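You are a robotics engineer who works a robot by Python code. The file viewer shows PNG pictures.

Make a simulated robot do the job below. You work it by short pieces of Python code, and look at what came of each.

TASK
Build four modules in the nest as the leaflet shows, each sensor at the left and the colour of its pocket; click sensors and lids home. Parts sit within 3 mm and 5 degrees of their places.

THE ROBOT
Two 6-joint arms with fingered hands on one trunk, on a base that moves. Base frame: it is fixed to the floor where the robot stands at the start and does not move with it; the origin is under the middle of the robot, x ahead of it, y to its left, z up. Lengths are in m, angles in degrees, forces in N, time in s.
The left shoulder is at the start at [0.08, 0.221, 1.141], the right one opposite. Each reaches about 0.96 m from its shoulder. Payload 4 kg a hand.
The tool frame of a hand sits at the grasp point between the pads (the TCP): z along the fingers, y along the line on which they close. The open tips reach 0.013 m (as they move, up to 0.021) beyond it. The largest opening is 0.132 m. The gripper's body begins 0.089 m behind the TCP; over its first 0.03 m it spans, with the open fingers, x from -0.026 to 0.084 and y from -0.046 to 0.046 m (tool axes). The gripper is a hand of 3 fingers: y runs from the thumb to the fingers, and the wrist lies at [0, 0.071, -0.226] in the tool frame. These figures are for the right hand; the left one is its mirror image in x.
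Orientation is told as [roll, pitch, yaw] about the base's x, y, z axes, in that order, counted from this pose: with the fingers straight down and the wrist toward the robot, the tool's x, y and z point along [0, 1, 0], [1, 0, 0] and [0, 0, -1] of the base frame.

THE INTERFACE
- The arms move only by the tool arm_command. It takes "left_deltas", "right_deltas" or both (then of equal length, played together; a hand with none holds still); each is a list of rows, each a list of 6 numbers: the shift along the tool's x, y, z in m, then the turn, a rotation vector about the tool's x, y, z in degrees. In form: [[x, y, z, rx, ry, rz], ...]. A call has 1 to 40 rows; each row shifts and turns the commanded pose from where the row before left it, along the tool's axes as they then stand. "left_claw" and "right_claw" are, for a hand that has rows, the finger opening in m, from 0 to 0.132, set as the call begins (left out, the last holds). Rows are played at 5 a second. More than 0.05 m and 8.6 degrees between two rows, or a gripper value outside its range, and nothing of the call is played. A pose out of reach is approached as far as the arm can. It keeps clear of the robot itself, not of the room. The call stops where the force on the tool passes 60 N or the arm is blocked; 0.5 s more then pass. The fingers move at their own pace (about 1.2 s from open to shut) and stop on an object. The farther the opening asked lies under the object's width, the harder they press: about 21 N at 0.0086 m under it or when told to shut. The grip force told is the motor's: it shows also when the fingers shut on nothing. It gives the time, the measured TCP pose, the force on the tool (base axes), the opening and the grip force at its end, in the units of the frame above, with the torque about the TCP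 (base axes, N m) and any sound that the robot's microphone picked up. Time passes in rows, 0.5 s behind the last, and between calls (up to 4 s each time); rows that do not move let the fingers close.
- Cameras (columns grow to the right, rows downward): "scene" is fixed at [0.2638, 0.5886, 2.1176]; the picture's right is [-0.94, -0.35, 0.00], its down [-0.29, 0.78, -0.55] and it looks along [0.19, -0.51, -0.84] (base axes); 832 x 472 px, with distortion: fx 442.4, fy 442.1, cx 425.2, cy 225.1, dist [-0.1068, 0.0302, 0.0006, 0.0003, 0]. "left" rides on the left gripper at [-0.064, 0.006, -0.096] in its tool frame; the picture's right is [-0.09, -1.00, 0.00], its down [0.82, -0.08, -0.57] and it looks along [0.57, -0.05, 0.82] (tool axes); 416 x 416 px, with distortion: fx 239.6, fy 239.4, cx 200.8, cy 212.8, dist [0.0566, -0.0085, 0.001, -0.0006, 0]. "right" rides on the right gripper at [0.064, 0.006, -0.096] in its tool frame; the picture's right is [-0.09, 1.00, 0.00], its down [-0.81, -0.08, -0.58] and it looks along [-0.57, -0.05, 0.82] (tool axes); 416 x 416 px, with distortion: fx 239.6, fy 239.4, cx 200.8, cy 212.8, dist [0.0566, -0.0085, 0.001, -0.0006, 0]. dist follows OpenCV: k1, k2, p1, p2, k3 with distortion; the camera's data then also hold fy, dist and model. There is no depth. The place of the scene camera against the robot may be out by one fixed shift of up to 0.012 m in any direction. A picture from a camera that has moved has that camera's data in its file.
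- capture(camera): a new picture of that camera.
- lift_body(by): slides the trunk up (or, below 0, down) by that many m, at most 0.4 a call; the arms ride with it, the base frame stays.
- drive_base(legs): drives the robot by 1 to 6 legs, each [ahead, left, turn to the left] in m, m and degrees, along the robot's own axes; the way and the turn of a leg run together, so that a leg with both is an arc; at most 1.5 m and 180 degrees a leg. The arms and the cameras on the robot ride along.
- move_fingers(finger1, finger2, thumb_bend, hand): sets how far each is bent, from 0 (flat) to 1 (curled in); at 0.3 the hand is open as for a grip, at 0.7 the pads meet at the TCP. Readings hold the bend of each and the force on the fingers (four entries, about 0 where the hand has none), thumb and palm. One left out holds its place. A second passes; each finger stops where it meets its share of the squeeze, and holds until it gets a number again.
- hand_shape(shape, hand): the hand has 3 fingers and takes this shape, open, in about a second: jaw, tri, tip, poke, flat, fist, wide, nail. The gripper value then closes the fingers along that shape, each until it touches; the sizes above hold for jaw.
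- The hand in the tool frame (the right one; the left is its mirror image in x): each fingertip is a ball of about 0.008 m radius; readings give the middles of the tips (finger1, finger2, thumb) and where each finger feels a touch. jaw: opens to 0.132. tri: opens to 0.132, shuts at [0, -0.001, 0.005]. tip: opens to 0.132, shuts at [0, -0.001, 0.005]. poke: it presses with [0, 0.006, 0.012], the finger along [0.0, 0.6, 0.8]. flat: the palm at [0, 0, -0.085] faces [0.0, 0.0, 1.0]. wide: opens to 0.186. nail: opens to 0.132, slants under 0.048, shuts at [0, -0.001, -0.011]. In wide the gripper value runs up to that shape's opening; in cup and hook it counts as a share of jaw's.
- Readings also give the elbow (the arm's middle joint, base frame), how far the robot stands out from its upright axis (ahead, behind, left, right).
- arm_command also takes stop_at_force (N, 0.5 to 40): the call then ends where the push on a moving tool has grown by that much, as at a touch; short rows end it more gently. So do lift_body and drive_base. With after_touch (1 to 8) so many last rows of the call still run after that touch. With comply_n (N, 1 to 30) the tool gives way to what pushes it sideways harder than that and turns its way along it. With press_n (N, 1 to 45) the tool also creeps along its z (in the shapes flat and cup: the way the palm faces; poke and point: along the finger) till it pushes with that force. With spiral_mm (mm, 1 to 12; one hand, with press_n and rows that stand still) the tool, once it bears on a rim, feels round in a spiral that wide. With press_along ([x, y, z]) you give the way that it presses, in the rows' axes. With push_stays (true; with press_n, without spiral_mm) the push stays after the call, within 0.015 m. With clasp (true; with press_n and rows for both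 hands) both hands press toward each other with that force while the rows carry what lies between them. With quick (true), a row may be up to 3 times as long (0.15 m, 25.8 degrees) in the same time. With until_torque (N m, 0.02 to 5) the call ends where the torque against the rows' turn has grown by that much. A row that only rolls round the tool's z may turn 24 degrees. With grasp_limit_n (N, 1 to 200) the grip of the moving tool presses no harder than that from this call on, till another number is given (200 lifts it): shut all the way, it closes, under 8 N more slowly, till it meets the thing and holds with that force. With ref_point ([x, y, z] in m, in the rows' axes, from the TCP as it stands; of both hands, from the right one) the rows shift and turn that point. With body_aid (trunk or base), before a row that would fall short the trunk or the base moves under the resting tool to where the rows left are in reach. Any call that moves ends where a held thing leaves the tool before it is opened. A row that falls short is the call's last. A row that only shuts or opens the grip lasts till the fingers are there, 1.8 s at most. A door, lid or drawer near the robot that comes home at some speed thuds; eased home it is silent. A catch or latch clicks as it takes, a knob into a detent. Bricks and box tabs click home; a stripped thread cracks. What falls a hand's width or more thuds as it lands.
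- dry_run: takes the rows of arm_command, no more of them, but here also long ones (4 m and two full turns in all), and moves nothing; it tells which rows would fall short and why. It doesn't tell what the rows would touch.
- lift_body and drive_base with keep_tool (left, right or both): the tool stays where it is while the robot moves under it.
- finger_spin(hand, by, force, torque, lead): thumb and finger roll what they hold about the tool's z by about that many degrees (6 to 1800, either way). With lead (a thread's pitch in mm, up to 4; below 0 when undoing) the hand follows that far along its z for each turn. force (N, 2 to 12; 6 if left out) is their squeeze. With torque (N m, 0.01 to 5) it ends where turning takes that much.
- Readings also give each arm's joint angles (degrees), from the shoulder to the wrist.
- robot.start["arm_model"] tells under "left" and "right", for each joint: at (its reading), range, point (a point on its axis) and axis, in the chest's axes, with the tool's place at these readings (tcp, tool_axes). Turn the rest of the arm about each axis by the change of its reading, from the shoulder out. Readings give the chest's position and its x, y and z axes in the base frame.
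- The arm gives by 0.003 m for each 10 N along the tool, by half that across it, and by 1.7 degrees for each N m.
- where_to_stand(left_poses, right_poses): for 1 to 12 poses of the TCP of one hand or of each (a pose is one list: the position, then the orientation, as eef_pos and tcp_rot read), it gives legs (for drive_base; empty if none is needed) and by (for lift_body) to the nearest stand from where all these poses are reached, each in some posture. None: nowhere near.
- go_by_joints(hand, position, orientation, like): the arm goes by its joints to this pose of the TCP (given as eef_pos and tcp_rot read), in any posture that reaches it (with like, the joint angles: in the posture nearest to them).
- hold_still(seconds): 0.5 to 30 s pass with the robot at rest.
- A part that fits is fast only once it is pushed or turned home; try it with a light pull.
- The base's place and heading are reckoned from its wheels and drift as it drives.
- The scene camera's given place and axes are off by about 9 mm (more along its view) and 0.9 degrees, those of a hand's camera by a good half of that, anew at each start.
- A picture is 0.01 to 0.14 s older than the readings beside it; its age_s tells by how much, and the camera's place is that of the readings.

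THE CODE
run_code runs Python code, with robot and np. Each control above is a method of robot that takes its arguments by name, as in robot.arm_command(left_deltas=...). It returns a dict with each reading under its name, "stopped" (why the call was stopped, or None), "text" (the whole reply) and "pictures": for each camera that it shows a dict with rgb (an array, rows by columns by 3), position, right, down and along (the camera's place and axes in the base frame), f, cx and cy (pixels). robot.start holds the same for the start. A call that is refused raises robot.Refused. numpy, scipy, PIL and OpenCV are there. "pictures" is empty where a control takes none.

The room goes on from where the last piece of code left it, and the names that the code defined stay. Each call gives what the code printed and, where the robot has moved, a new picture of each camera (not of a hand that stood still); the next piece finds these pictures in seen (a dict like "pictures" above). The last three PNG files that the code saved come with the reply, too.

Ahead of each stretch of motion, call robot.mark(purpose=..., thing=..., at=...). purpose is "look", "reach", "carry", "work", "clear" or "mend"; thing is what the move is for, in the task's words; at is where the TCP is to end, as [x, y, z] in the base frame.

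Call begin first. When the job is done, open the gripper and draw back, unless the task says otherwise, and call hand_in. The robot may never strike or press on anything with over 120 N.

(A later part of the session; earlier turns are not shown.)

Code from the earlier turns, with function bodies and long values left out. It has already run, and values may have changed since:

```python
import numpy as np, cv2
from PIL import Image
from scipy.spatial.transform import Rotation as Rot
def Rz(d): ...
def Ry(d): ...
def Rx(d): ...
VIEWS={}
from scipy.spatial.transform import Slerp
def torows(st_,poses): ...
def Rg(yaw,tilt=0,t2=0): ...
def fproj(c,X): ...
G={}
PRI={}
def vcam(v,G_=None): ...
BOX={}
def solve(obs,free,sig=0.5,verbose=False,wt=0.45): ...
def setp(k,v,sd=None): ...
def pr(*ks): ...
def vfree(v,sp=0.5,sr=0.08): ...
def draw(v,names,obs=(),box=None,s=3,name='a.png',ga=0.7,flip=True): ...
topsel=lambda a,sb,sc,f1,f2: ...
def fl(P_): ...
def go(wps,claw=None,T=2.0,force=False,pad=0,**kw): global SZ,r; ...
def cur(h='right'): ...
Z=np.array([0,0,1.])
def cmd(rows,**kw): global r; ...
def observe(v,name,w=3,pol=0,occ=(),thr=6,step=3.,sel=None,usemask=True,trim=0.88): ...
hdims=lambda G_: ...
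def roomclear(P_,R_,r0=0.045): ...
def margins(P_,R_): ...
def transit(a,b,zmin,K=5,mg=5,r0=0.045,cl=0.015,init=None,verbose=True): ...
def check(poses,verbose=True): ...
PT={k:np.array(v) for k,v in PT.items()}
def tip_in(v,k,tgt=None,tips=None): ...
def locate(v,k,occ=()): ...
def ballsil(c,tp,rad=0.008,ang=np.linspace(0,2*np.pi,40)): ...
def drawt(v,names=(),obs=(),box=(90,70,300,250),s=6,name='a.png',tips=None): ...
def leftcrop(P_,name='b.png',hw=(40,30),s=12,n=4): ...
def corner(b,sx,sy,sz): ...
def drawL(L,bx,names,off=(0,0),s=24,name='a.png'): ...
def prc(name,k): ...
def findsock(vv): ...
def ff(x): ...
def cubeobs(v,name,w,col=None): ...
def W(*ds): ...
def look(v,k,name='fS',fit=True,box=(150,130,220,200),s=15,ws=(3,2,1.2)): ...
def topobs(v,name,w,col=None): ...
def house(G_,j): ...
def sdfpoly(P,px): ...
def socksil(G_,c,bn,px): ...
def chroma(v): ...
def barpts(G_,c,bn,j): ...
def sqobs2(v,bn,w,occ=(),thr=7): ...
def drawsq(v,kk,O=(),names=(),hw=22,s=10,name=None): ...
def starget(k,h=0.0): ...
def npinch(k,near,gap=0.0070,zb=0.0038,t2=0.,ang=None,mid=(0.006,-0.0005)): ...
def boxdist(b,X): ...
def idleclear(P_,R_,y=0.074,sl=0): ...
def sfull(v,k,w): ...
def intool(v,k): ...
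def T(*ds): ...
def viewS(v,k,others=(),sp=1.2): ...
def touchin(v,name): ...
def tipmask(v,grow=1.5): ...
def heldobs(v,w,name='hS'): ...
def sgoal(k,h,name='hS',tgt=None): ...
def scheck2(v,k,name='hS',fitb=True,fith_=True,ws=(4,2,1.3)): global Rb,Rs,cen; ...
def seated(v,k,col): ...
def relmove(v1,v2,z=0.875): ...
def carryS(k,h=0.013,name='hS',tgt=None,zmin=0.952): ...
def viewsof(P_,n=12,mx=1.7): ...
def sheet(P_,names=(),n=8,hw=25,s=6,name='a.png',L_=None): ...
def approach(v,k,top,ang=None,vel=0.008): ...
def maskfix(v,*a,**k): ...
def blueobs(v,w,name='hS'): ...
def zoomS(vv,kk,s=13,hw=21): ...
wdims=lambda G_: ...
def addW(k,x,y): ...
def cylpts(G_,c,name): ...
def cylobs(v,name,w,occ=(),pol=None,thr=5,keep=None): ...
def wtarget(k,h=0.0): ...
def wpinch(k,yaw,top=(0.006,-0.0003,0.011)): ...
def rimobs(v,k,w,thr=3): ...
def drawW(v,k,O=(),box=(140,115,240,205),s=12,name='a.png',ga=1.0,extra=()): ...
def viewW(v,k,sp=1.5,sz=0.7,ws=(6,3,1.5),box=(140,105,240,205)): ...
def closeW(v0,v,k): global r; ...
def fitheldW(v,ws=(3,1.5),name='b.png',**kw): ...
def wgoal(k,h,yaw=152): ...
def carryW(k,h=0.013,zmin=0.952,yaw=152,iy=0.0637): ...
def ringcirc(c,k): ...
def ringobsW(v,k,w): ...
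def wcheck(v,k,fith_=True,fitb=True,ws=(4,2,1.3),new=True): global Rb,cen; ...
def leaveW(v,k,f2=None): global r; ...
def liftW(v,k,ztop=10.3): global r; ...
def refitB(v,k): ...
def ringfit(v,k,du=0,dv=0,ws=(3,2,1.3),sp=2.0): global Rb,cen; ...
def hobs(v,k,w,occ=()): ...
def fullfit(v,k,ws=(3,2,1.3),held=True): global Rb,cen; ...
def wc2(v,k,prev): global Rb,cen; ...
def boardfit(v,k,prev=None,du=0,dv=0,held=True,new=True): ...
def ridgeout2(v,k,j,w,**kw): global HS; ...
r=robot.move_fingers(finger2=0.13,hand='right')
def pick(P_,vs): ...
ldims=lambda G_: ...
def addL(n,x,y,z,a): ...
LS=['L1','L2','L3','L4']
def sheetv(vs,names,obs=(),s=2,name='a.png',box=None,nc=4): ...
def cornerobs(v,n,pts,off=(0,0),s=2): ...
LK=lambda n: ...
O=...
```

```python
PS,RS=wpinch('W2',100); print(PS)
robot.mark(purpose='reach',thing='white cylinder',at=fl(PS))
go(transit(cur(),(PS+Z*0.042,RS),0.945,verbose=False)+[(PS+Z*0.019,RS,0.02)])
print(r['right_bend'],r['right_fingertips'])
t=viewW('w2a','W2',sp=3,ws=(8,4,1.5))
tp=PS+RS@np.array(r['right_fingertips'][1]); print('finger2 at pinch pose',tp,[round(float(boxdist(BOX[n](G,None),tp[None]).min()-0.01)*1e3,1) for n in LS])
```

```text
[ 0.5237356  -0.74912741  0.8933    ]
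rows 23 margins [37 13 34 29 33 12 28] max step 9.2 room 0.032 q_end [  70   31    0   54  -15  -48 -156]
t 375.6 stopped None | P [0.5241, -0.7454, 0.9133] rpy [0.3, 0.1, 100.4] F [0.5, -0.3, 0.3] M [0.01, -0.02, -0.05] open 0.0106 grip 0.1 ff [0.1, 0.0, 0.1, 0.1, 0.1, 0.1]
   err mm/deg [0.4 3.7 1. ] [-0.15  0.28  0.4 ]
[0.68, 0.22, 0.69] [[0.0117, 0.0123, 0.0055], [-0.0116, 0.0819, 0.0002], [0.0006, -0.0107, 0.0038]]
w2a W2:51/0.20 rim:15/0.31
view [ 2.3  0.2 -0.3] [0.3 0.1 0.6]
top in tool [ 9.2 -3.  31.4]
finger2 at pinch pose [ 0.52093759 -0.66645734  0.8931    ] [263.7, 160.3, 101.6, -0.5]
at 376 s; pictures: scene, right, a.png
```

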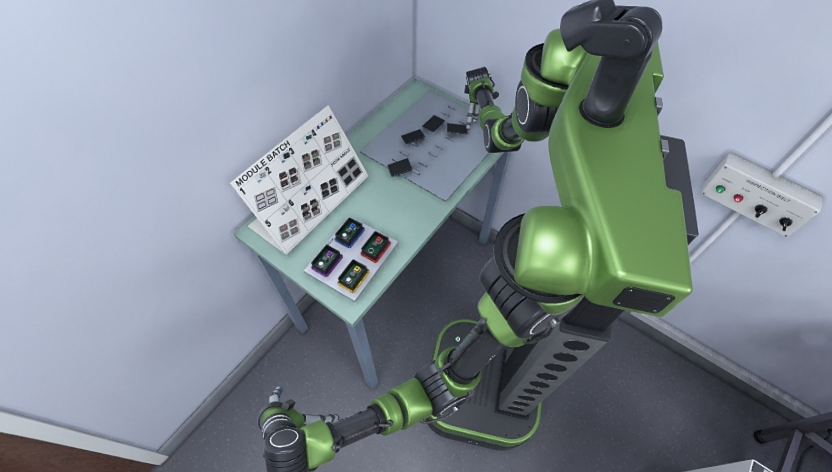

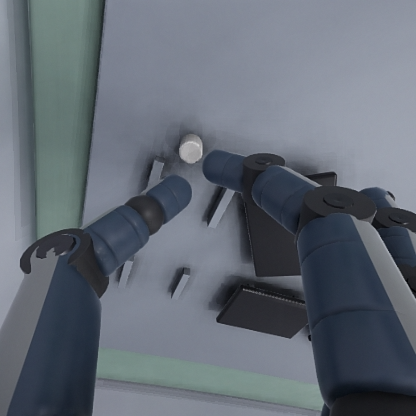

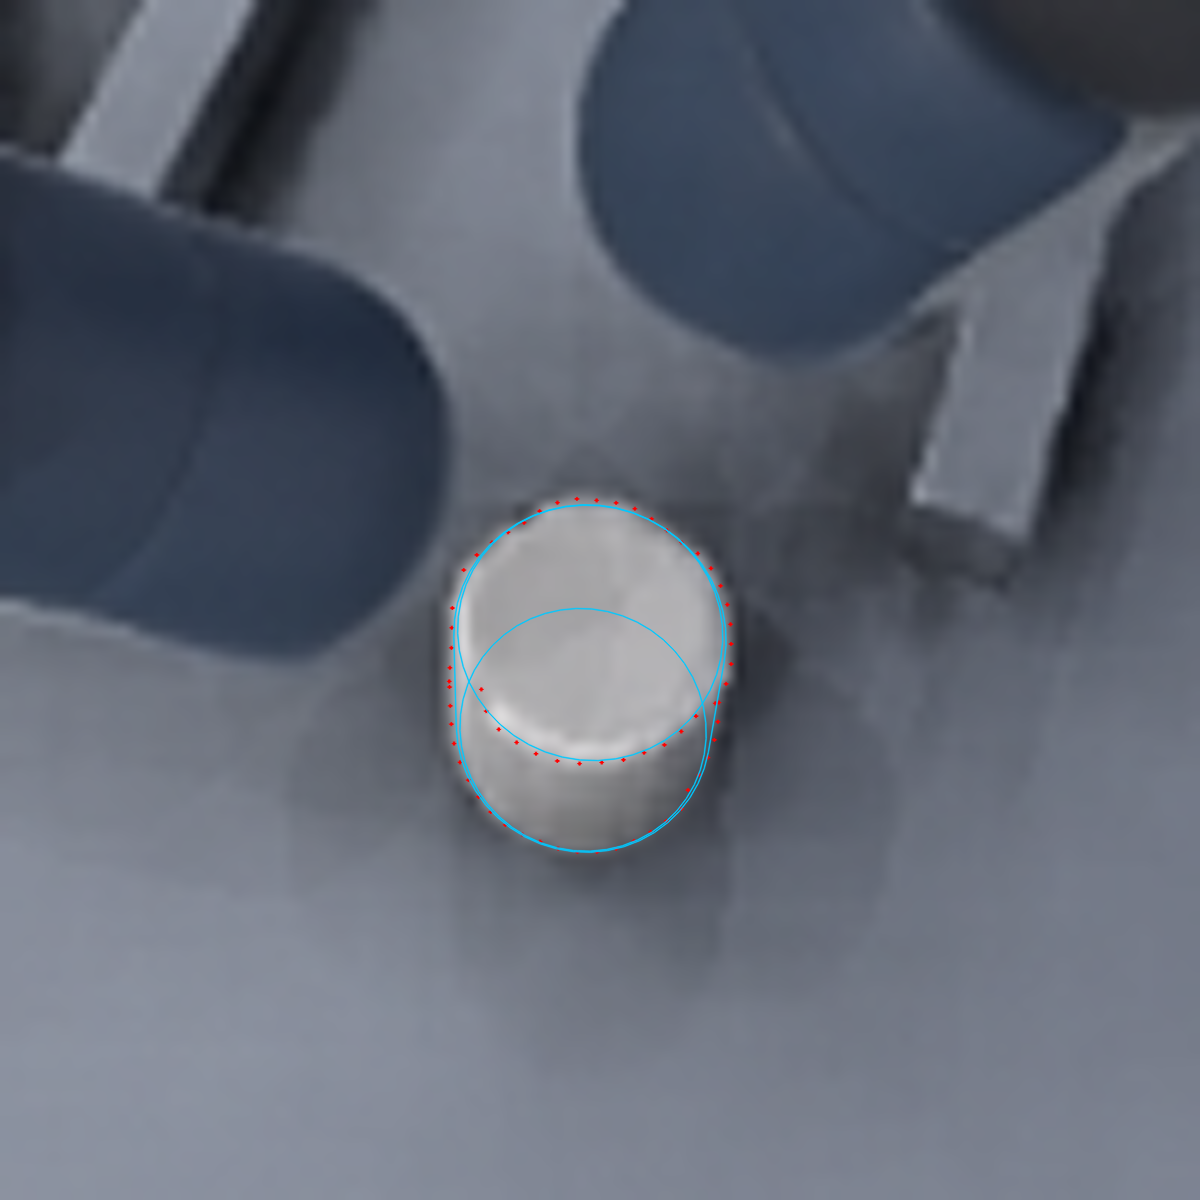

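```python
def lobs(v,n,w,occ=(),bottom=False):
    sel=(lambda a,sb,sc,f1,f2:(f1!=f2)) if bottom else (lambda a,sb,sc,f1,f2:(f1!=f2) and topsel(a,sb,sc,f1,f2))
    return observe(v,n,w,1,[o for o in list(occ)+LS if o!=n],sel=sel,trim=.85,thr=5)
for v in ('w2a','w4a','w4c','w4e','w3a','w3c','w1a','w1c','sr1','sr3','sy1','sy3','sp1','sp3','sb1','sb3'): vfree(v)
VL={'L4':['w2a','w4a','w4c','bd1','bd2','bd3','w3a'],'L3':['w2a','w4a','w4c','bd1','bd2','bd3'],'L2':['w4a','w4c','w3a','w3c','w1a','sr1','sb1'],'L1':['sy1','sy3','sp1','sr1','sr3','w1a','w1c','w3a','bb15']}
sheetv(['w2a'],LS,nc=1,s=4,name='a.png',box=(180,120,416,380))
```

```text
at 376 s; pictures: a.png
```

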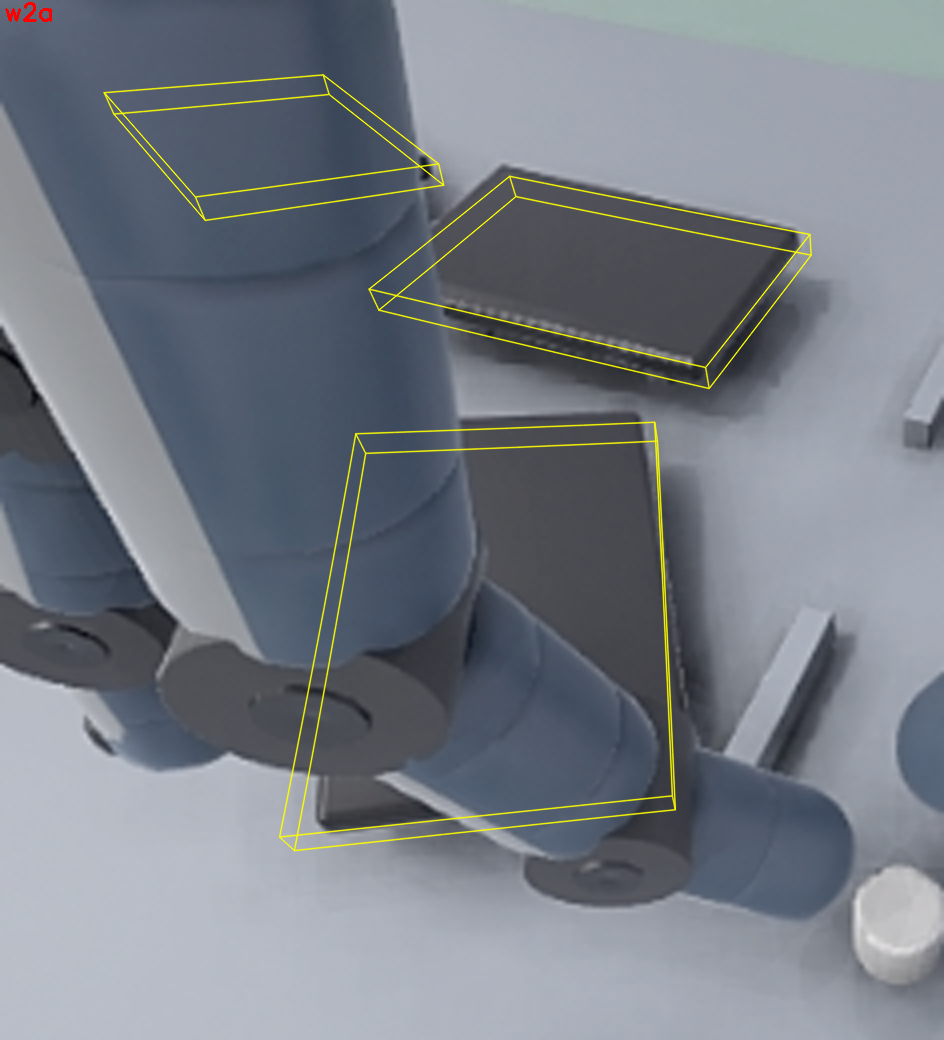

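```python
def cornerobs2(v,n,pts,box,s):
    pts=np.array(pts,float); p=np.c_[box[2]-0.5-(pts[:,0]+0.5)/s,box[3]-0.5-(pts[:,1]+0.5)/s]
    return cornerobs(v,n,(415.5-p)*2-0.5)
bx_=(180,120,416,380)
O=[cornerobs('bd1','L4',[(1077,124),(1181,122),(1218,208),(1108,219)],(832,0)),cornerobs('w4a','L4',[(511,160),(580,283)]),cornerobs2('w2a','L4',[(640,412),(317,820)],bx_,4)]
solve(O,LK('L4'),verbose=True); pr(*LK('L4'))
O=[cornerobs('bd1','L3',[(1098,58),(1218,69),(1192,100),(1063,93)],(832,0)),cornerobs('w4a','L3',[(497,77),(472,120)]),cornerobs2('w2a','L3',[(503,165),(800,231),(696,362)],bx_,4)]
solve(O,LK('L3'),verbose=True); pr(*LK('L3'))
allv=sorted({v for L_ in VL.values() for v in L_})
for v in allv:
    ks=vfree(v)
    for i in range(3): PRI[ks[i]]=(0,0.12)
    for i in (3,4,5): PRI[ks[i]]=(G[ks[i]]*0.5,1.0)
for w in (4,2.5,1.5):
    OL=[lobs(v,n,w) for n in LS for v in VL[n]]
    solve(OL,sum([LK(n) for n in LS],[])+['lL','lW']+sum([vfree(v) for v in allv],[]),verbose=w<2)
for n in LS: pr(*LK(n))
pr('lL','lW')
sheetv(['w2a','bd1','w4a','w1a'],LS,OL,nc=2,name='a.png')
tp=PS+RS@np.array(r['right_fingertips'][1]); print('finger2 at pinch pose',tp,[round(float(boxdist(BOX[n](G,None),tp[None]).min()-0.008)*1e3,1) for n in LS])
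```

```text
bd1 L4c:8/0.38
w2a L4c:4/0.27
w4a L4c:4/0.51
L4x=0.5708(0.0024)  L4y=-0.6775(0.0017)  L4z=0.8797(0.0020)  L4a=16.4464(2.1635)  L4p=-4.1531(2.1893)  L4q=4.4219(3.6194)
bd1 L3c:8/0.27
w2a L3c:6/0.14
w4a L3c:4/0.23
L3x=0.6654(0.0050)  L3y=-0.6683(0.0017)  L3z=0.8826(0.0024)  L3a=74.8053(2.1969)  L3p=1.7925(2.1748)  L3q=1.3624(2.9270)
bb15 L1:53/0.08
bd1 L3:27/0.11 L4:30/0.16
bd2 L3:25/0.14 L4:29/0.34
bd3 L3:23/0.12 L4:23/0.19
sb1 L2:25/0.06
sp1 L1:28/0.05
sr1 L1:41/0.11 L2:5/0.12
sr3 L1:39/0.11
sy1 L1:44/0.06
sy3 L1:49/0.05
w1a L1:34/0.09 L2:11/0.04
w1c L1:35/0.08
w2a L3:31/0.07 L4:43/0.14
w3a L1:18/0.08 L2:29/0.07 L4:3/0.23
w3c L2:30/0.10
w4a L2:25/0.10 L3:31/0.07 L4:12/0.14
w4c L2:25/0.09 L3:32/0.08 L4:15/0.11
L1x=0.6997(0.0010)  L1y=-0.4022(0.0008)  L1z=0.8791(0.0006)  L1a=38.4597(0.2531)  L1p=9.5539(0.3074)  L1q=-7.0263(0.3981)
L2x=0.7122(0.0025)  L2y=-0.5684(0.0023)  L2z=0.8825(0.0011)  L2a=43.9360(2.9645)  L2p=5.4042(1.1559)  L2q=9.1830(0.9566)
L3x=0.6654(0.0021)  L3y=-0.6674(0.0014)  L3z=0.8817(0.0010)  L3a=74.2480(1.3922)  L3p=0.2649(0.5896)  L3q=-1.4195(1.7420)
L4x=0.5691(0.0019)  L4y=-0.6771(0.0007)  L4z=0.8806(0.0009)  L4a=18.1039(0.3719)  L4p=-3.7856(0.9896)  L4q=8.5285(0.6474)
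lL=0.0821(0.0020)  lW=0.0535(0.0004)
finger2 at pinch pose [ 0.52093759 -0.66645734  0.8931    ] [264.9, 160.9, 104.9, 0.9]
at 376 s; pictures: a.png
```

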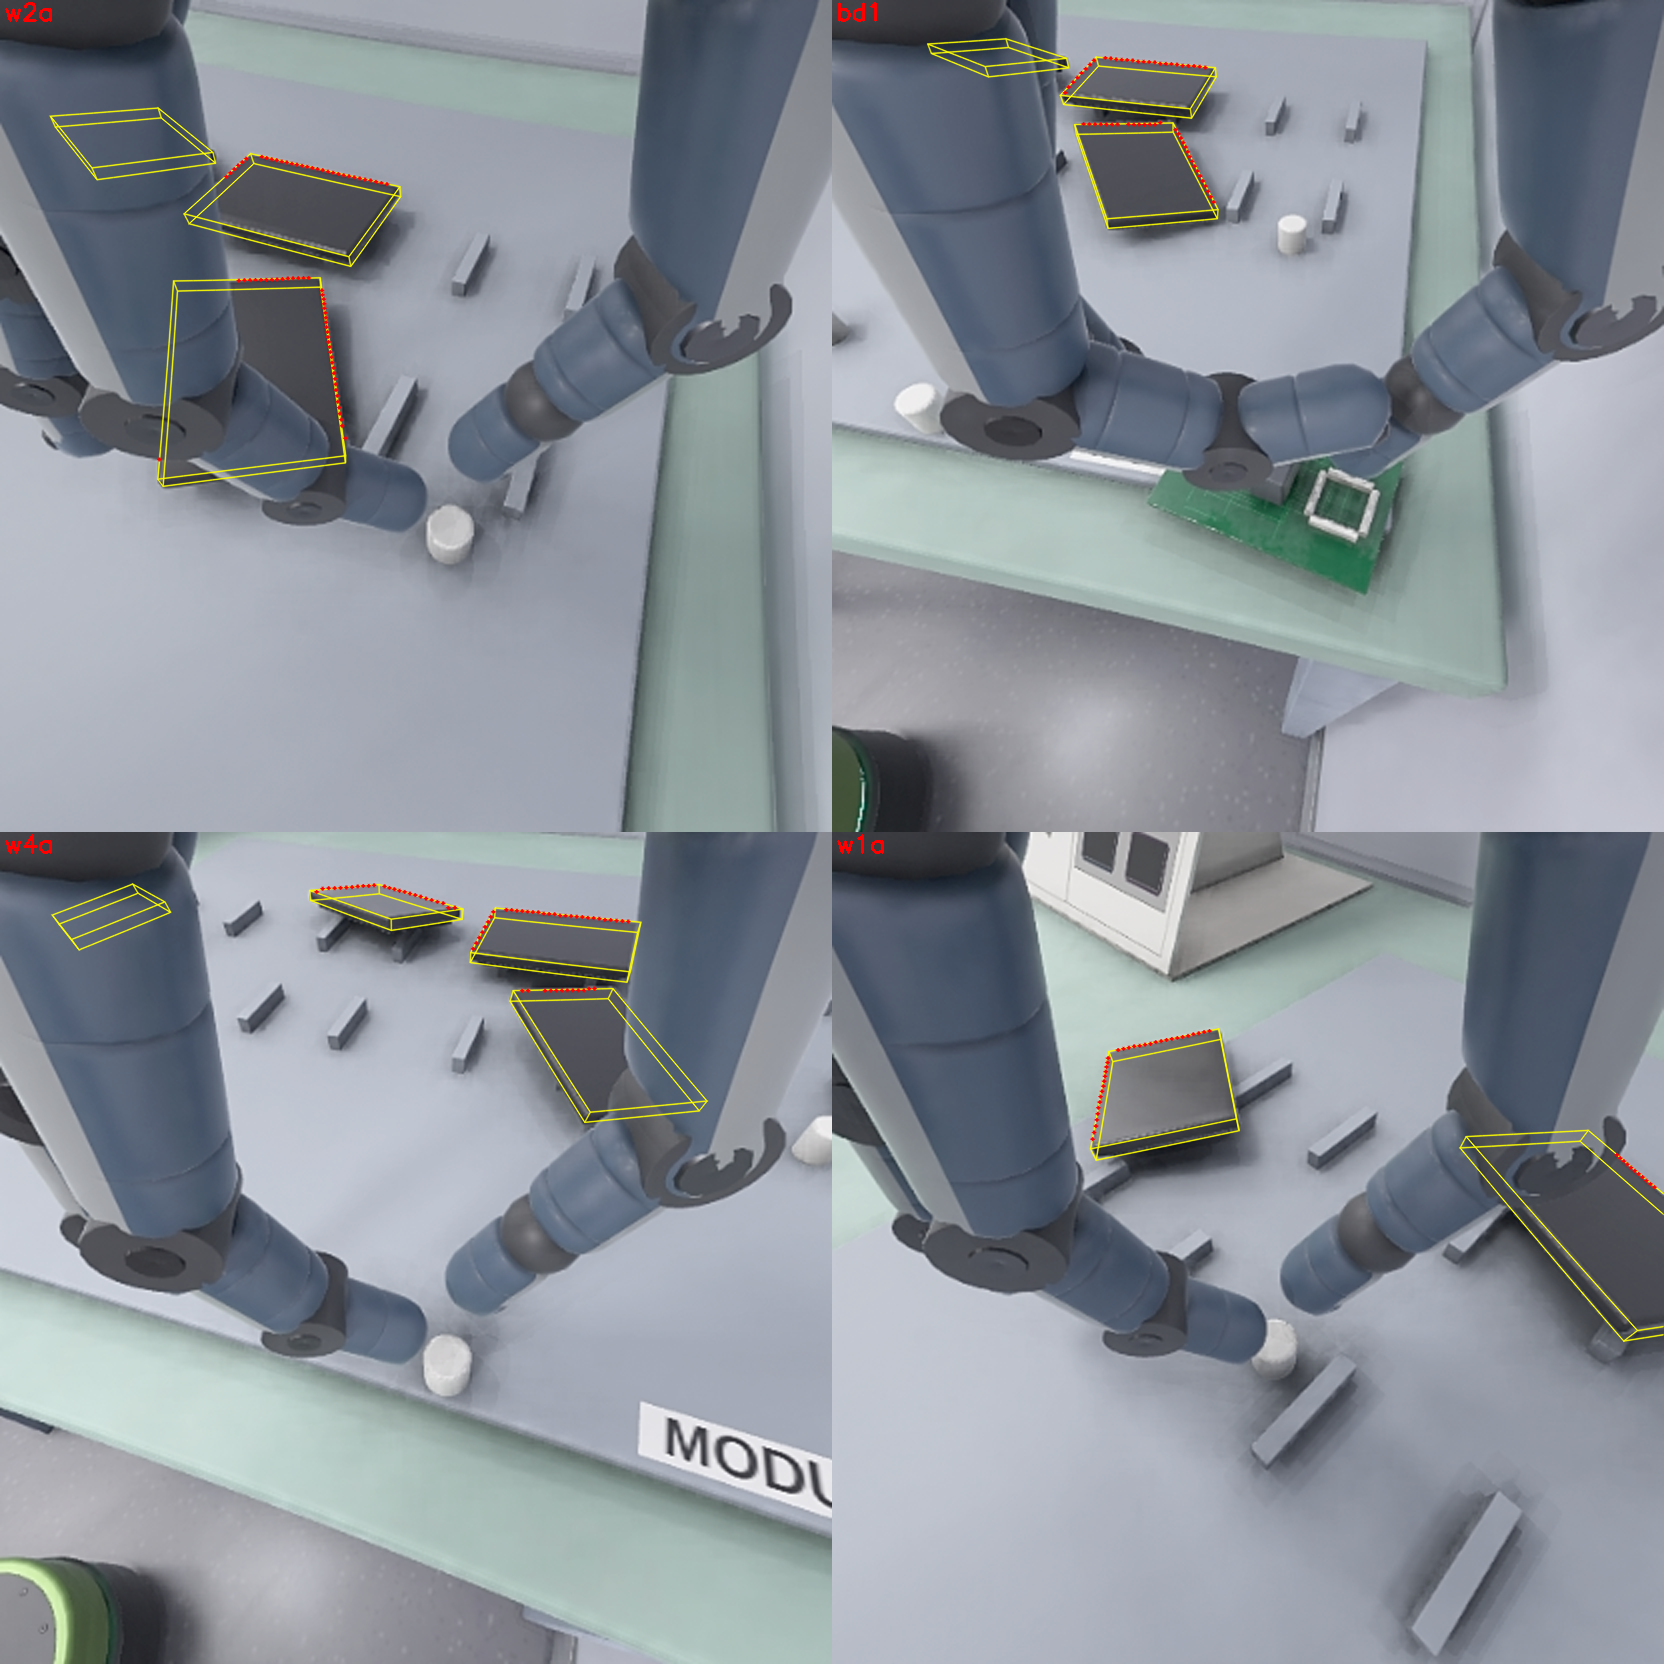

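```python
for y in (100,102,104,106):
    P_,R_=wpinch('W2',y); tp=P_+R_@np.array(r['right_fingertips'][1]); print(y,round(float(boxdist(BOX['L4'](G,None),tp[None]).min()-0.008)*1e3,1)); 
    rows=torows(cur(),[(P_,R_)]); print(check(rows) if False else '')
```

```text
100 0.9

102 1.6

104 3.0

106 5.0
at 376 s; pictures: none, as the robot has not moved
```

```python
b=BOX['W2'](G,None); top=b[0]+Z*b[2][2]
for y,t2 in ((100,0),(104,0),(104,2),(104,-2),(102,3),(102,-3),(106,0),(108,0)):
    R_=Rg(y,0,t2); P_=top-R_@np.array([0.006,-0.0003,0.011]); tp=P_+R_@np.array(r['right_fingertips'][1]); m,q=margins(P_,R_)
    print(y,t2,round(float(boxdist(BOX['L4'](G,None),tp[None]).min()-0.008)*1e3,1),np.round(m),round(roomclear(P_,R_,0.02),3))
```

```text
100 0 0.9 [37. 75. 98. 71. 29. 18. 22.] 0.032
104 0 3.0 [37. 75. 97. 72. 28. 11. 22.] 0.034
104 2 0.9 [37. 73. 95. 73. 27. 12. 25.] 0.036
104 -2 5.4 [ 37.  77. 100.  71.  29.  11.  19.] 0.033
102 3 -2.2 [37. 72. 94. 73. 27. 16. 26.] 0.036
102 -3 5.6 [ 37.  78. 102.  70.  30.  13.  17.] 0.031
106 0 5.0 [36. 75. 97. 72. 28.  8. 23.] 0.035
108 0 7.3 [36. 75. 97. 72. 28.  5. 23.] 0.036
at 376 s; pictures: none, as the robot has not moved
```

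```python
def approachR(v,k,top,Rn,vel=0.008,**kw):
    c=vcam(v); b=BOX[k](G,c); P0,R0c=cur(); Rt=c['Rt']
    Pn=b[0]+b[1][:,2]*b[2][2]-Rn@np.array(top)*1e-3; d=Pn-c['Pt']; R1=Rn@Rt.T@R0c; print('move',np.round(d*1e3,1),np.round(np.degrees(Rot.from_matrix(R1@R0c.T).as_rotvec()),1))
    n=max(2,int(np.ceil(abs(d[2])/vel))+1); u=np.arange(1,n+1)/n; ul=np.minimum(u*1.5,1); uz=1-(1-u)**1.5; sl=Slerp([0,1],Rot.from_matrix(np.array([R0c,R1])))
    return cmd(torows((P0,R0c),[(P0+d*[a_,a_,z_],sl(a_).as_matrix()) for a_,z_ in zip(ul,uz)]),**kw)
ks=vfree('w2a'); 
for i in range(3): G[ks[i]]=0
for w in (3,1.5):
    PRI[ks[3]]=PRI[ks[4]]=(0,3); PRI[ks[5]]=(0,0.7); solve([cylobs('w2a','W2',w)],ks[3:])
r=approachR('w2a','W2',(6.6,0.1,14.0),Rg(104,0,-1.5)); t=viewW('w2b','W2',sp=3); print(r['right_fingertips'],r.get('right_touch'))
```

```text
move [ -2.   -3.5 -17.4] [1.6 0.  3.6]
t 376.7 stopped None | P [0.5232, -0.7502, 0.8943] rpy [-0.6, -1.8, 103.6] F [0.4, 0.3, 0.4] M [0.01, -0.01, 0.0] open 0.0106 grip 0.1 ff [0.1, 0.0, 0.1, 0.1, 0.1, 0.0]
w2b W2:34/0.18 rim:8/0.09
view [ 2.2 -0.  -0.2] [0.3 0.1 0.7]
top in tool [ 7.3  1.1 12. ]
[[0.0117, 0.0123, 0.0055], [-0.0116, 0.0819, 0.0002], [0.0006, -0.0107, 0.0038]] None
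at 377 s; pictures: scene, right, a.png
```

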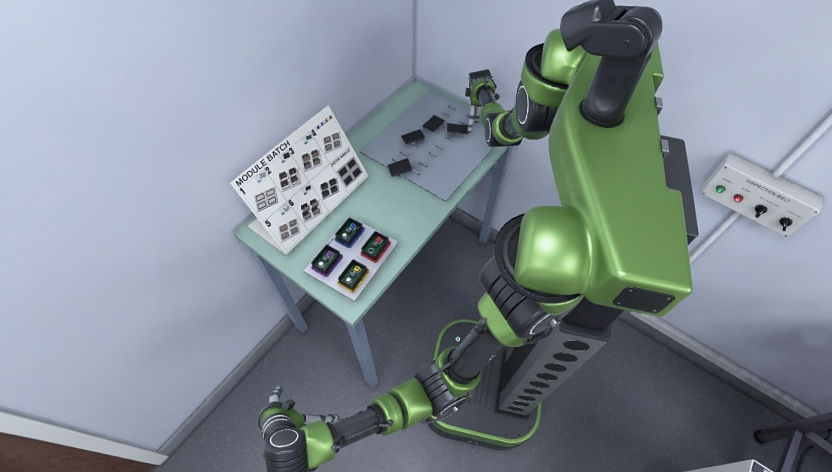

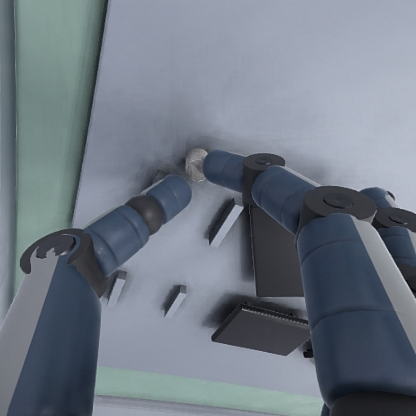

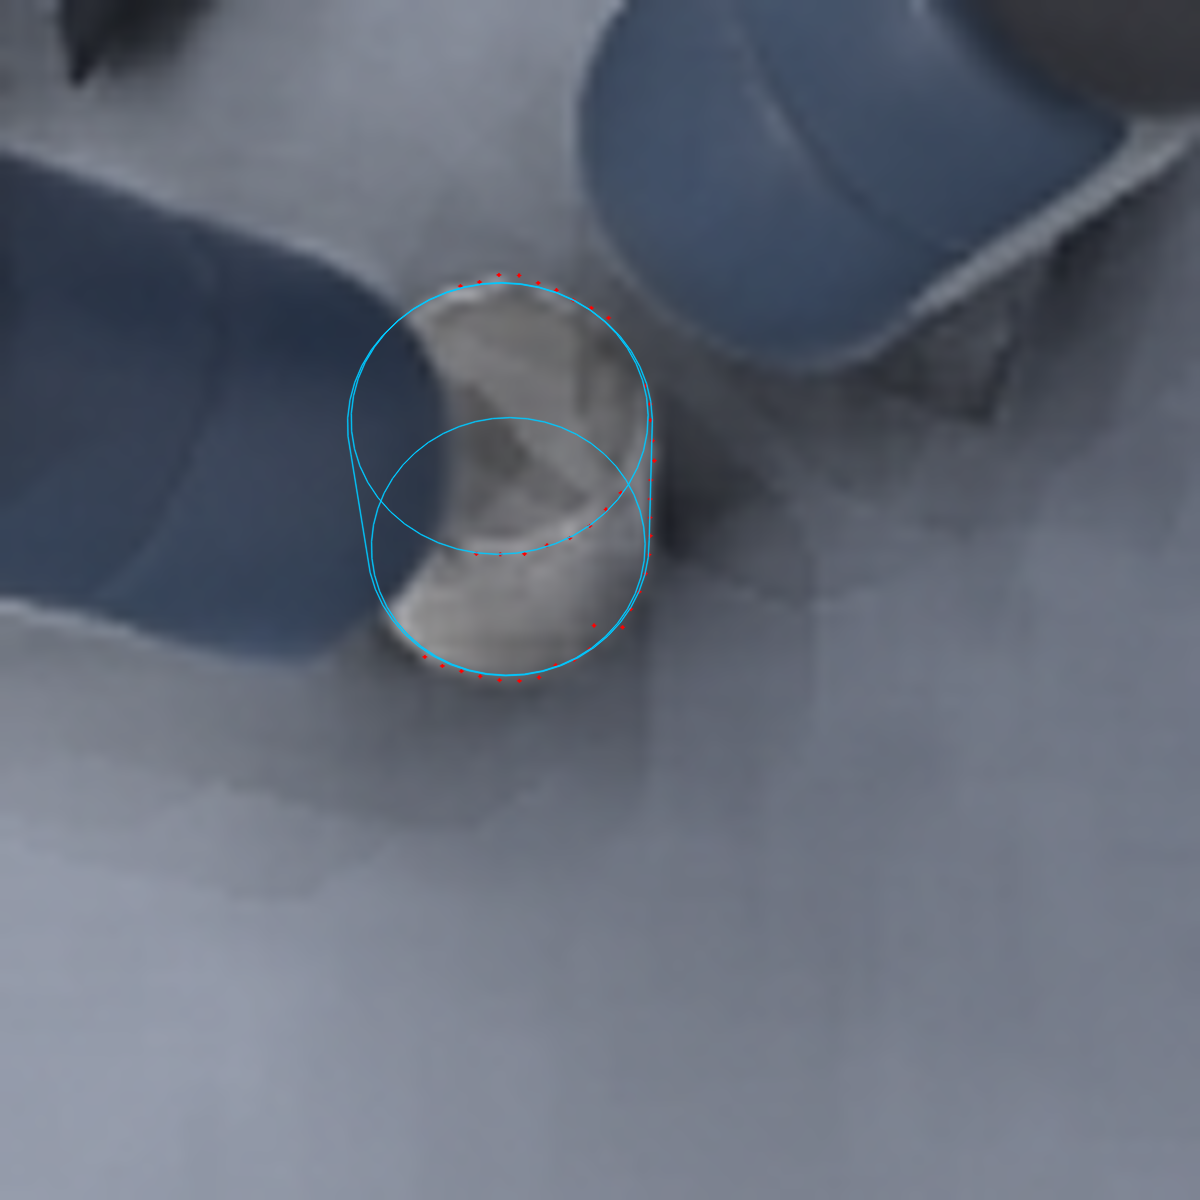

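```python
r=cmd(T((0.7,0.65,0.8),(0.1,0.1,0.5)),stop_at_force=3); t=viewW('w2c','W2',sp=3); print(r.get('right_touch'))
```

```text
t 377.4 stopped None | P [0.5221, -0.7494, 0.8945] rpy [-0.6, -1.8, 103.6] F [0.4, 0.5, -0.9] M [0.0, -0.02, 0.02] open 0.0106 grip 0.0 ff [0.1, 0.1, 0.0, 0.0, 0.0, 0.0]
w2c W2:32/0.41 rim:6/0.25
view [ 1.8 -0.7 -0.1] [0.4 0.2 0.7]
top in tool [ 6.5  1.  12.2]
None
at 377 s; pictures: scene, a.png
```

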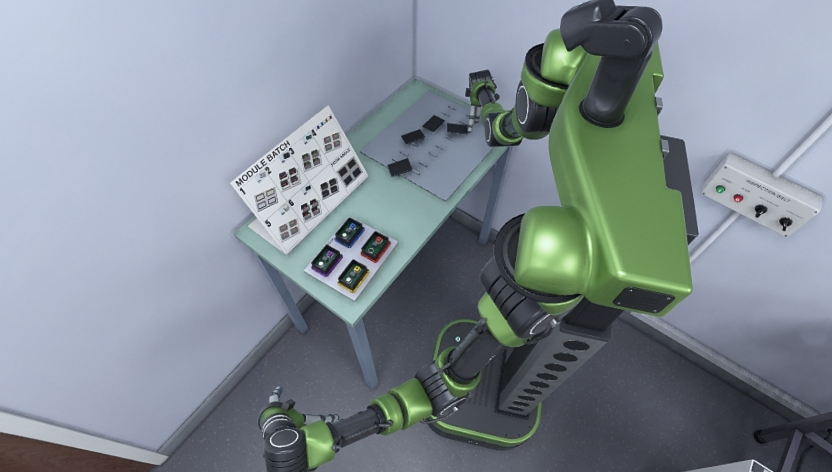

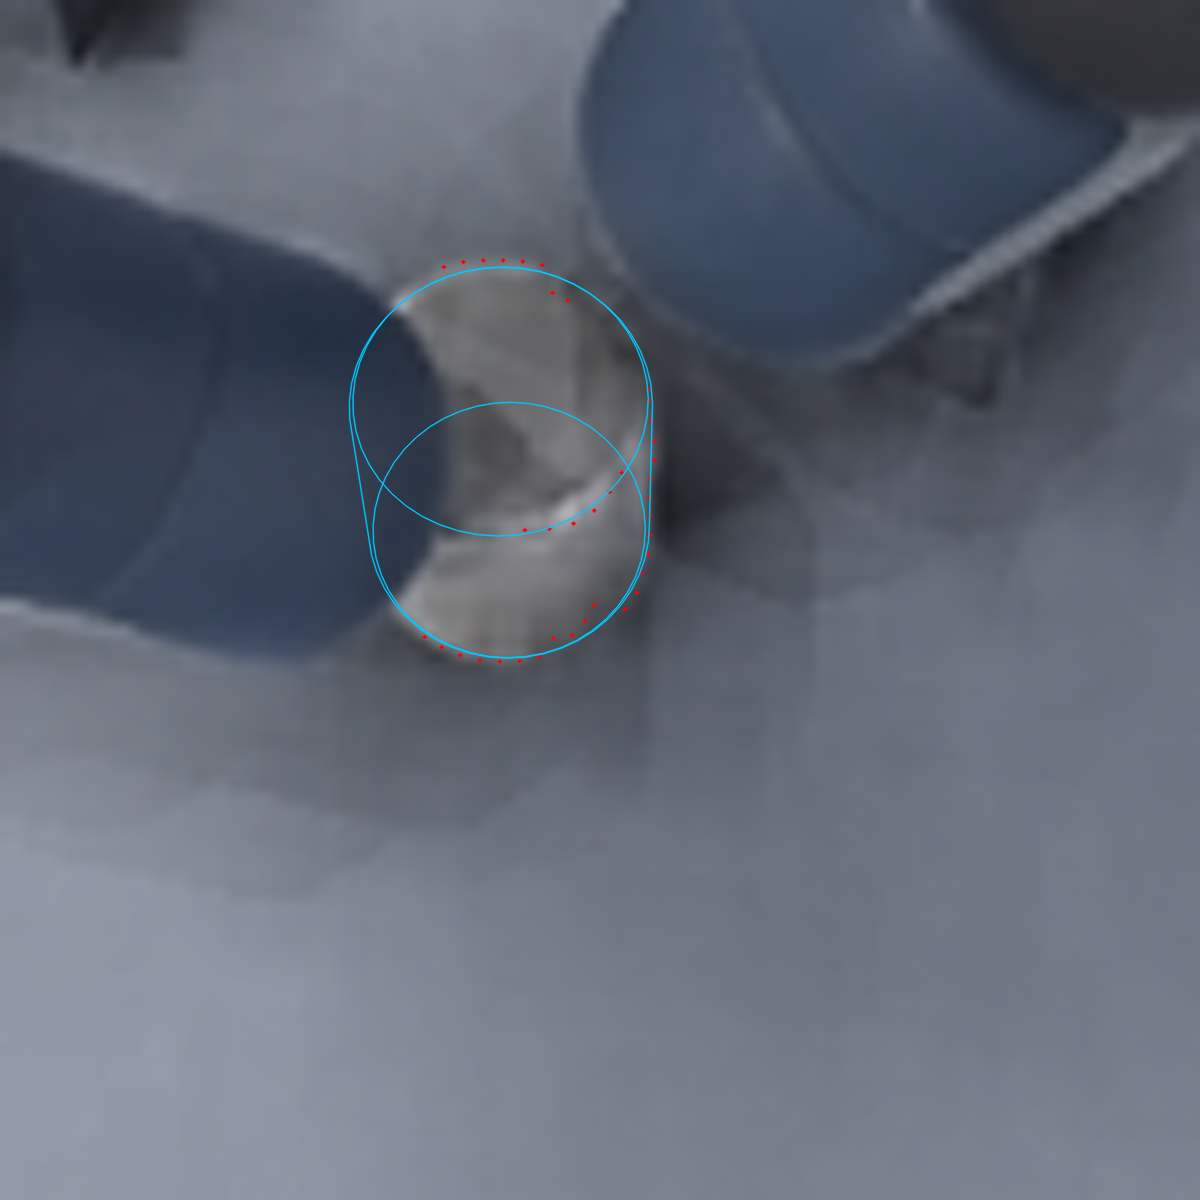

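```python
r=cmd(T((0.1,0.25,0.8),(0,0.05,0.5)),stop_at_force=3); t=viewW('w2d','W2',sp=3); print(r.get('right_touch'))
```

```text
t 378.3 stopped None | P [0.522, -0.7509, 0.8918] rpy [-0.5, -1.7, 103.7] F [-0.8, 0.0, 0.6] M [-0.03, 0.01, -0.01] open 0.0106 grip 0.7 ff [0.3, 0.0, 0.1, 0.0, 0.1, 0.1]
w2d W2:28/0.30 rim:8/0.19
view [ 1.4 -0.4 -0.2] [0.4 0.2 0.7]
top in tool [6.1 0.9 9.6]
[[0.0088, 0.0071, 0.01], None, None]
at 378 s; pictures: scene, a.png
```

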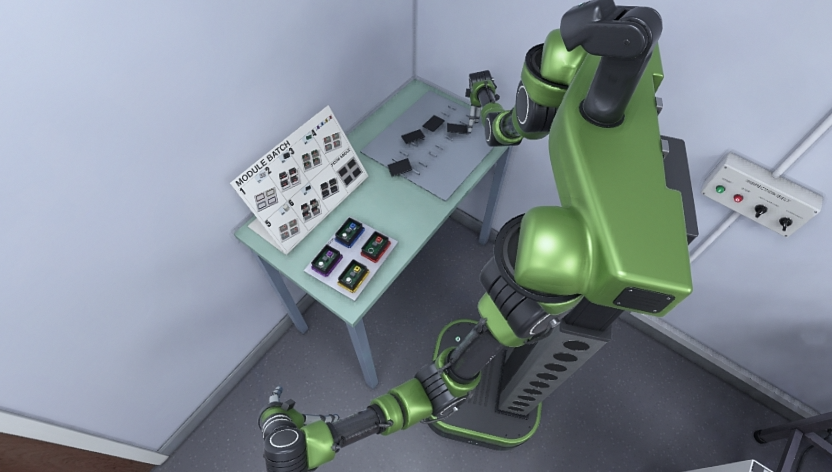

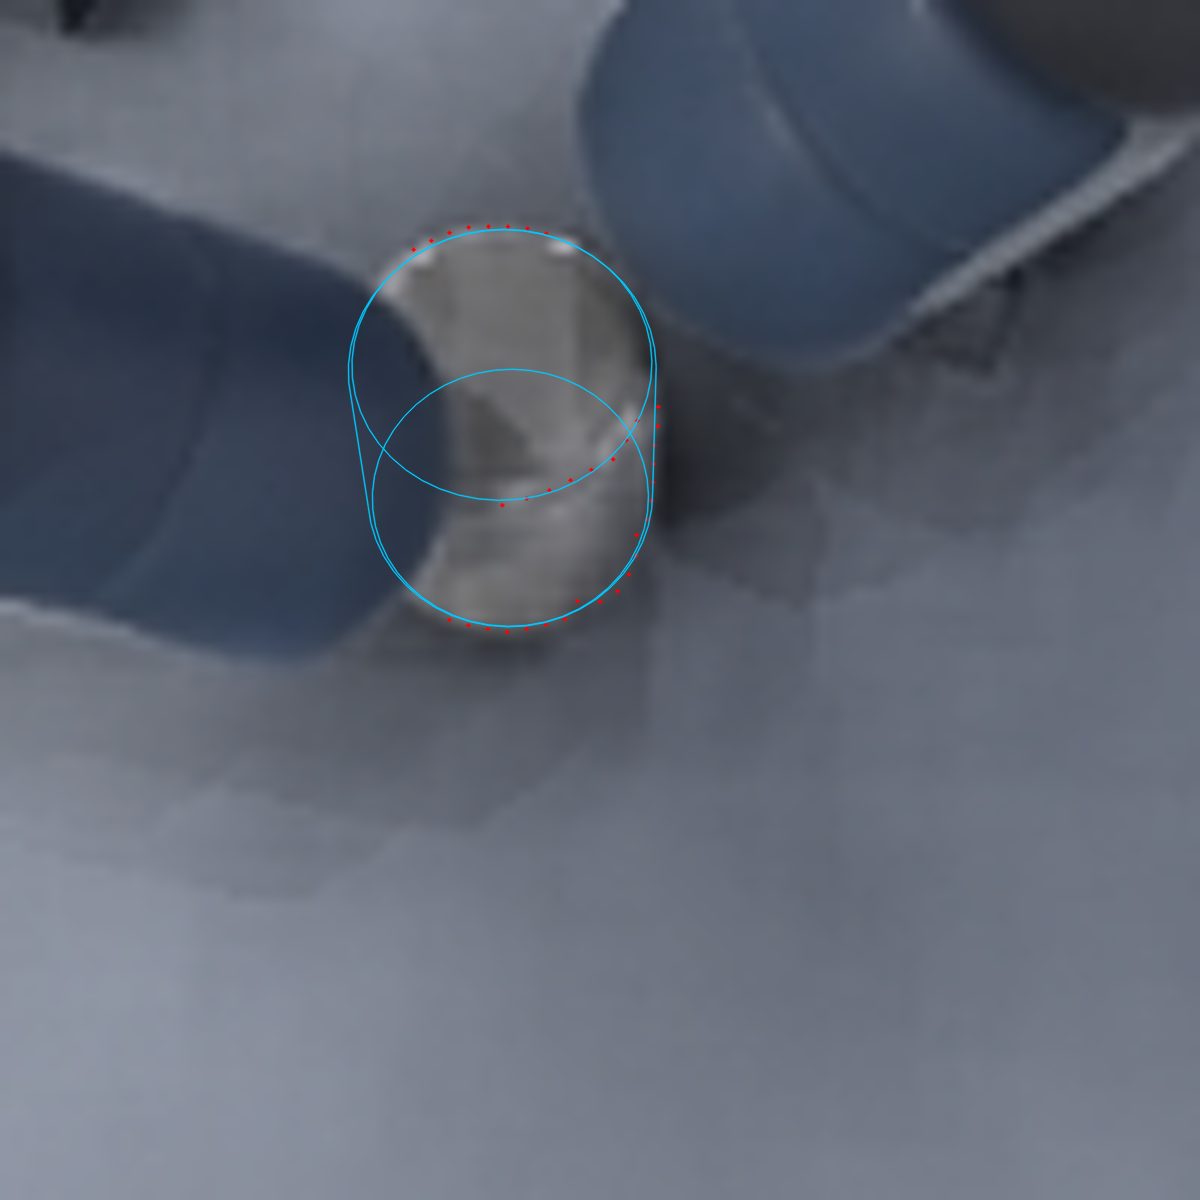

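```python
closeW('w2d','w2e','W2')
```

```text
t 379.1 stopped None | P [0.522, -0.751, 0.8923] rpy [-0.5, -1.7, 103.7] F [0.5, -0.4, 0.4] M [0.0, 0.0, 0.04] open 0.0039 grip 4.0 ff [4.0, 0.0, 0.0, 0.1, 4.4, 0.0]
[0.69, 0.22, 0.74] [[0.012, 0.0097, 0.0054], [-0.0116, 0.0819, 0.0002], [0.0008, -0.0046, 0.0018]] [[0.0071, 0.0076, 0.0127], None, [0.0055, -0.005, 0.012]]
w2e hW:20/0.20
inhand [ 0.4  0.3 -0.   1.7 -0.5  0. ] top [6.5 0.6 9.6] bottom [ 6.6  0.2 22.8]
at 379 s; pictures: scene, right, b.png
```

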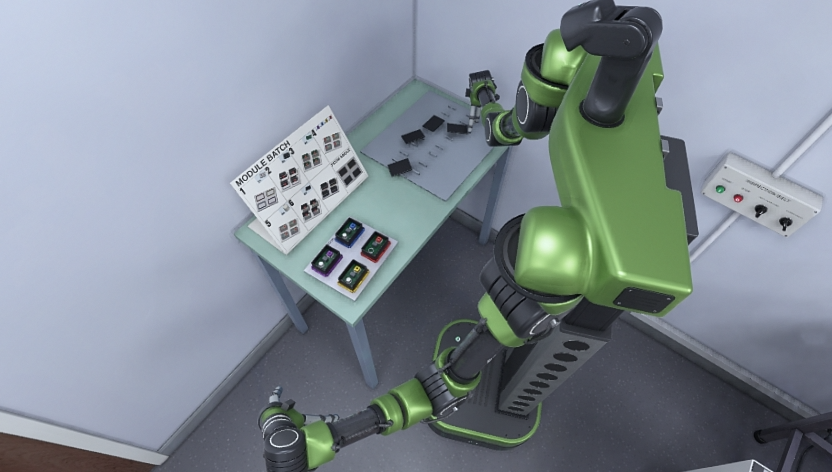

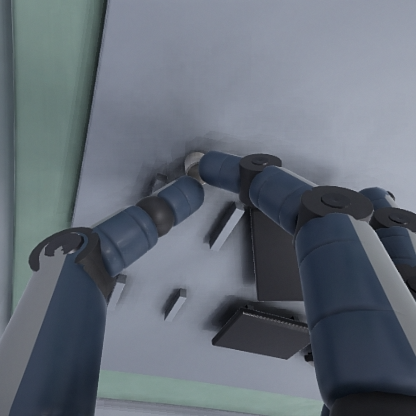

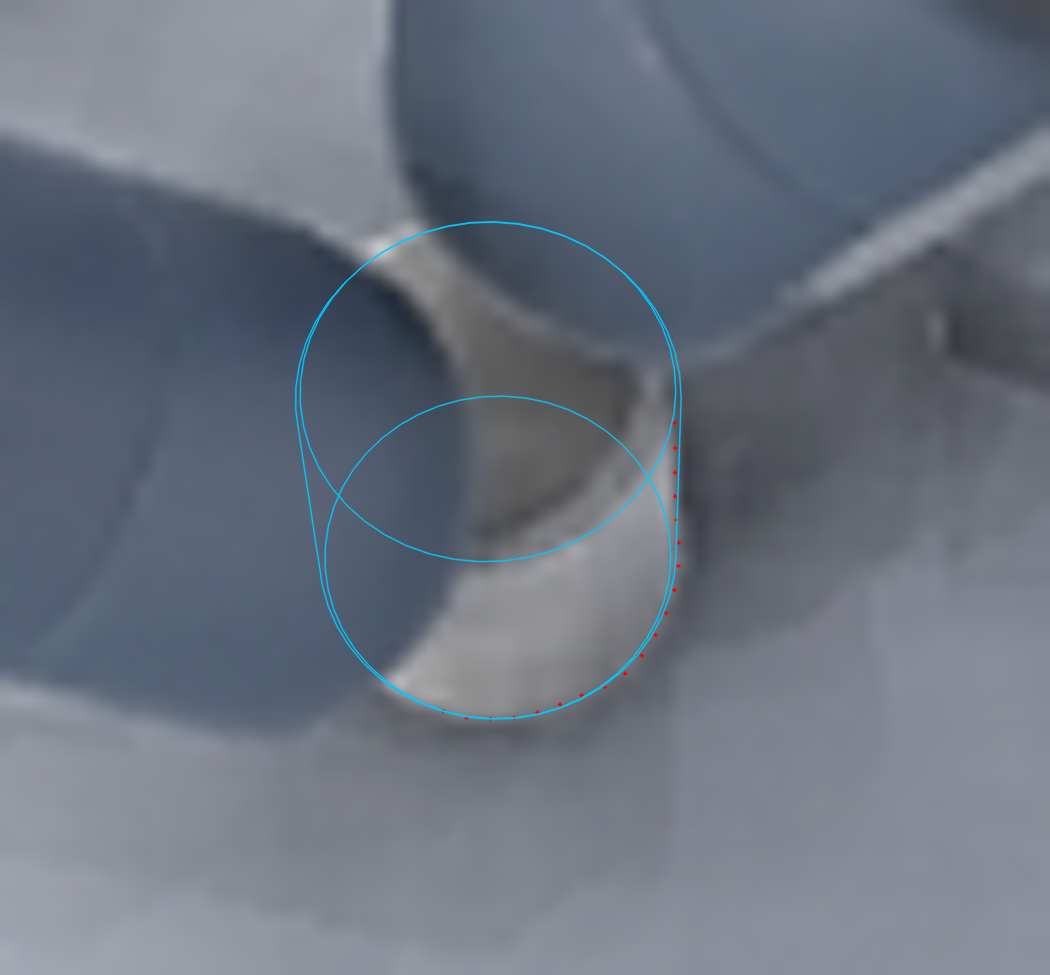

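```python
if liftW('w2f','Pr'):
    carryW('Pr',h=0.012,iy=0.082); bot=wcheck('w2g','Pr',fitb=False)
```

```text
t 380.5 stopped None | P [0.5217, -0.7509, 0.902] rpy [-0.5, -1.7, 103.7] F [0.8, -0.2, 0.0] M [0.0, 0.03, -0.02] open 0.0039 grip 3.3 ff [3.8, 0.0, 0.0, 0.0, 3.8, 0.0]
[0.69, 0.22, 0.74] [[0.0086, 0.0082, 0.0134], None, [0.0053, -0.0035, 0.0124]]
w2f hW:20/0.11
inhand [-0.   0.1 -0.7  1.9 -0.3  0. ] top [ 6.1  0.8 10.3] bottom [ 6.1  0.4 23.5]
[ 0.6488 -0.0247  0.9241] [ -0.3  -1.9 152. ] {'Pp': 138.2, 'Pb': 139.5, 'Py': 37.3, 'Pr': 39.5}
rows 26 margins [36 13 32 34 32  6 24] max step 8.8 room 0.030 q_end [ -21    1    0   99  -31  -78 -123]
t 386.8 stopped None | P [0.6484, -0.023, 0.9235] rpy [-0.5, -2.1, 151.8] F [-0.1, 0.1, -0.5] M [0.05, -0.01, -0.01] open 0.0038 grip 3.5 ff [3.7, 0.0, 0.1, 0.0, 3.6, 0.0]
   err mm/deg [-0.4  1.7 -0.6] [ 0.25  0.08 -0.21]
[0.69, 0.22, 0.74] [[0.0069, 0.0082, 0.0127], None, [0.0046, -0.0039, 0.0115]]
w2g hW:15/0.06
w2g nest:26/0.14 Pp0:8/0.05 Pb0:20/0.28 Py0:7/0.23 Py1:7/0.10 Pr0:22/0.24 ro:32/0.19 ri:32/0.09 SPr:61/0.41 lens:24/0.23
inhand bottom [ 5.5  0.4 23.5] board [ 1.63  2.05 -0.06] view [-0.9  0.2 -0.6]
bottom in ring frame [-2.42 -1.78 11.76] axis [0.8 1. ] F [-0.1 -0.1 -0.5]
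at 387 s; pictures: scene, right, b.png, a.png
```

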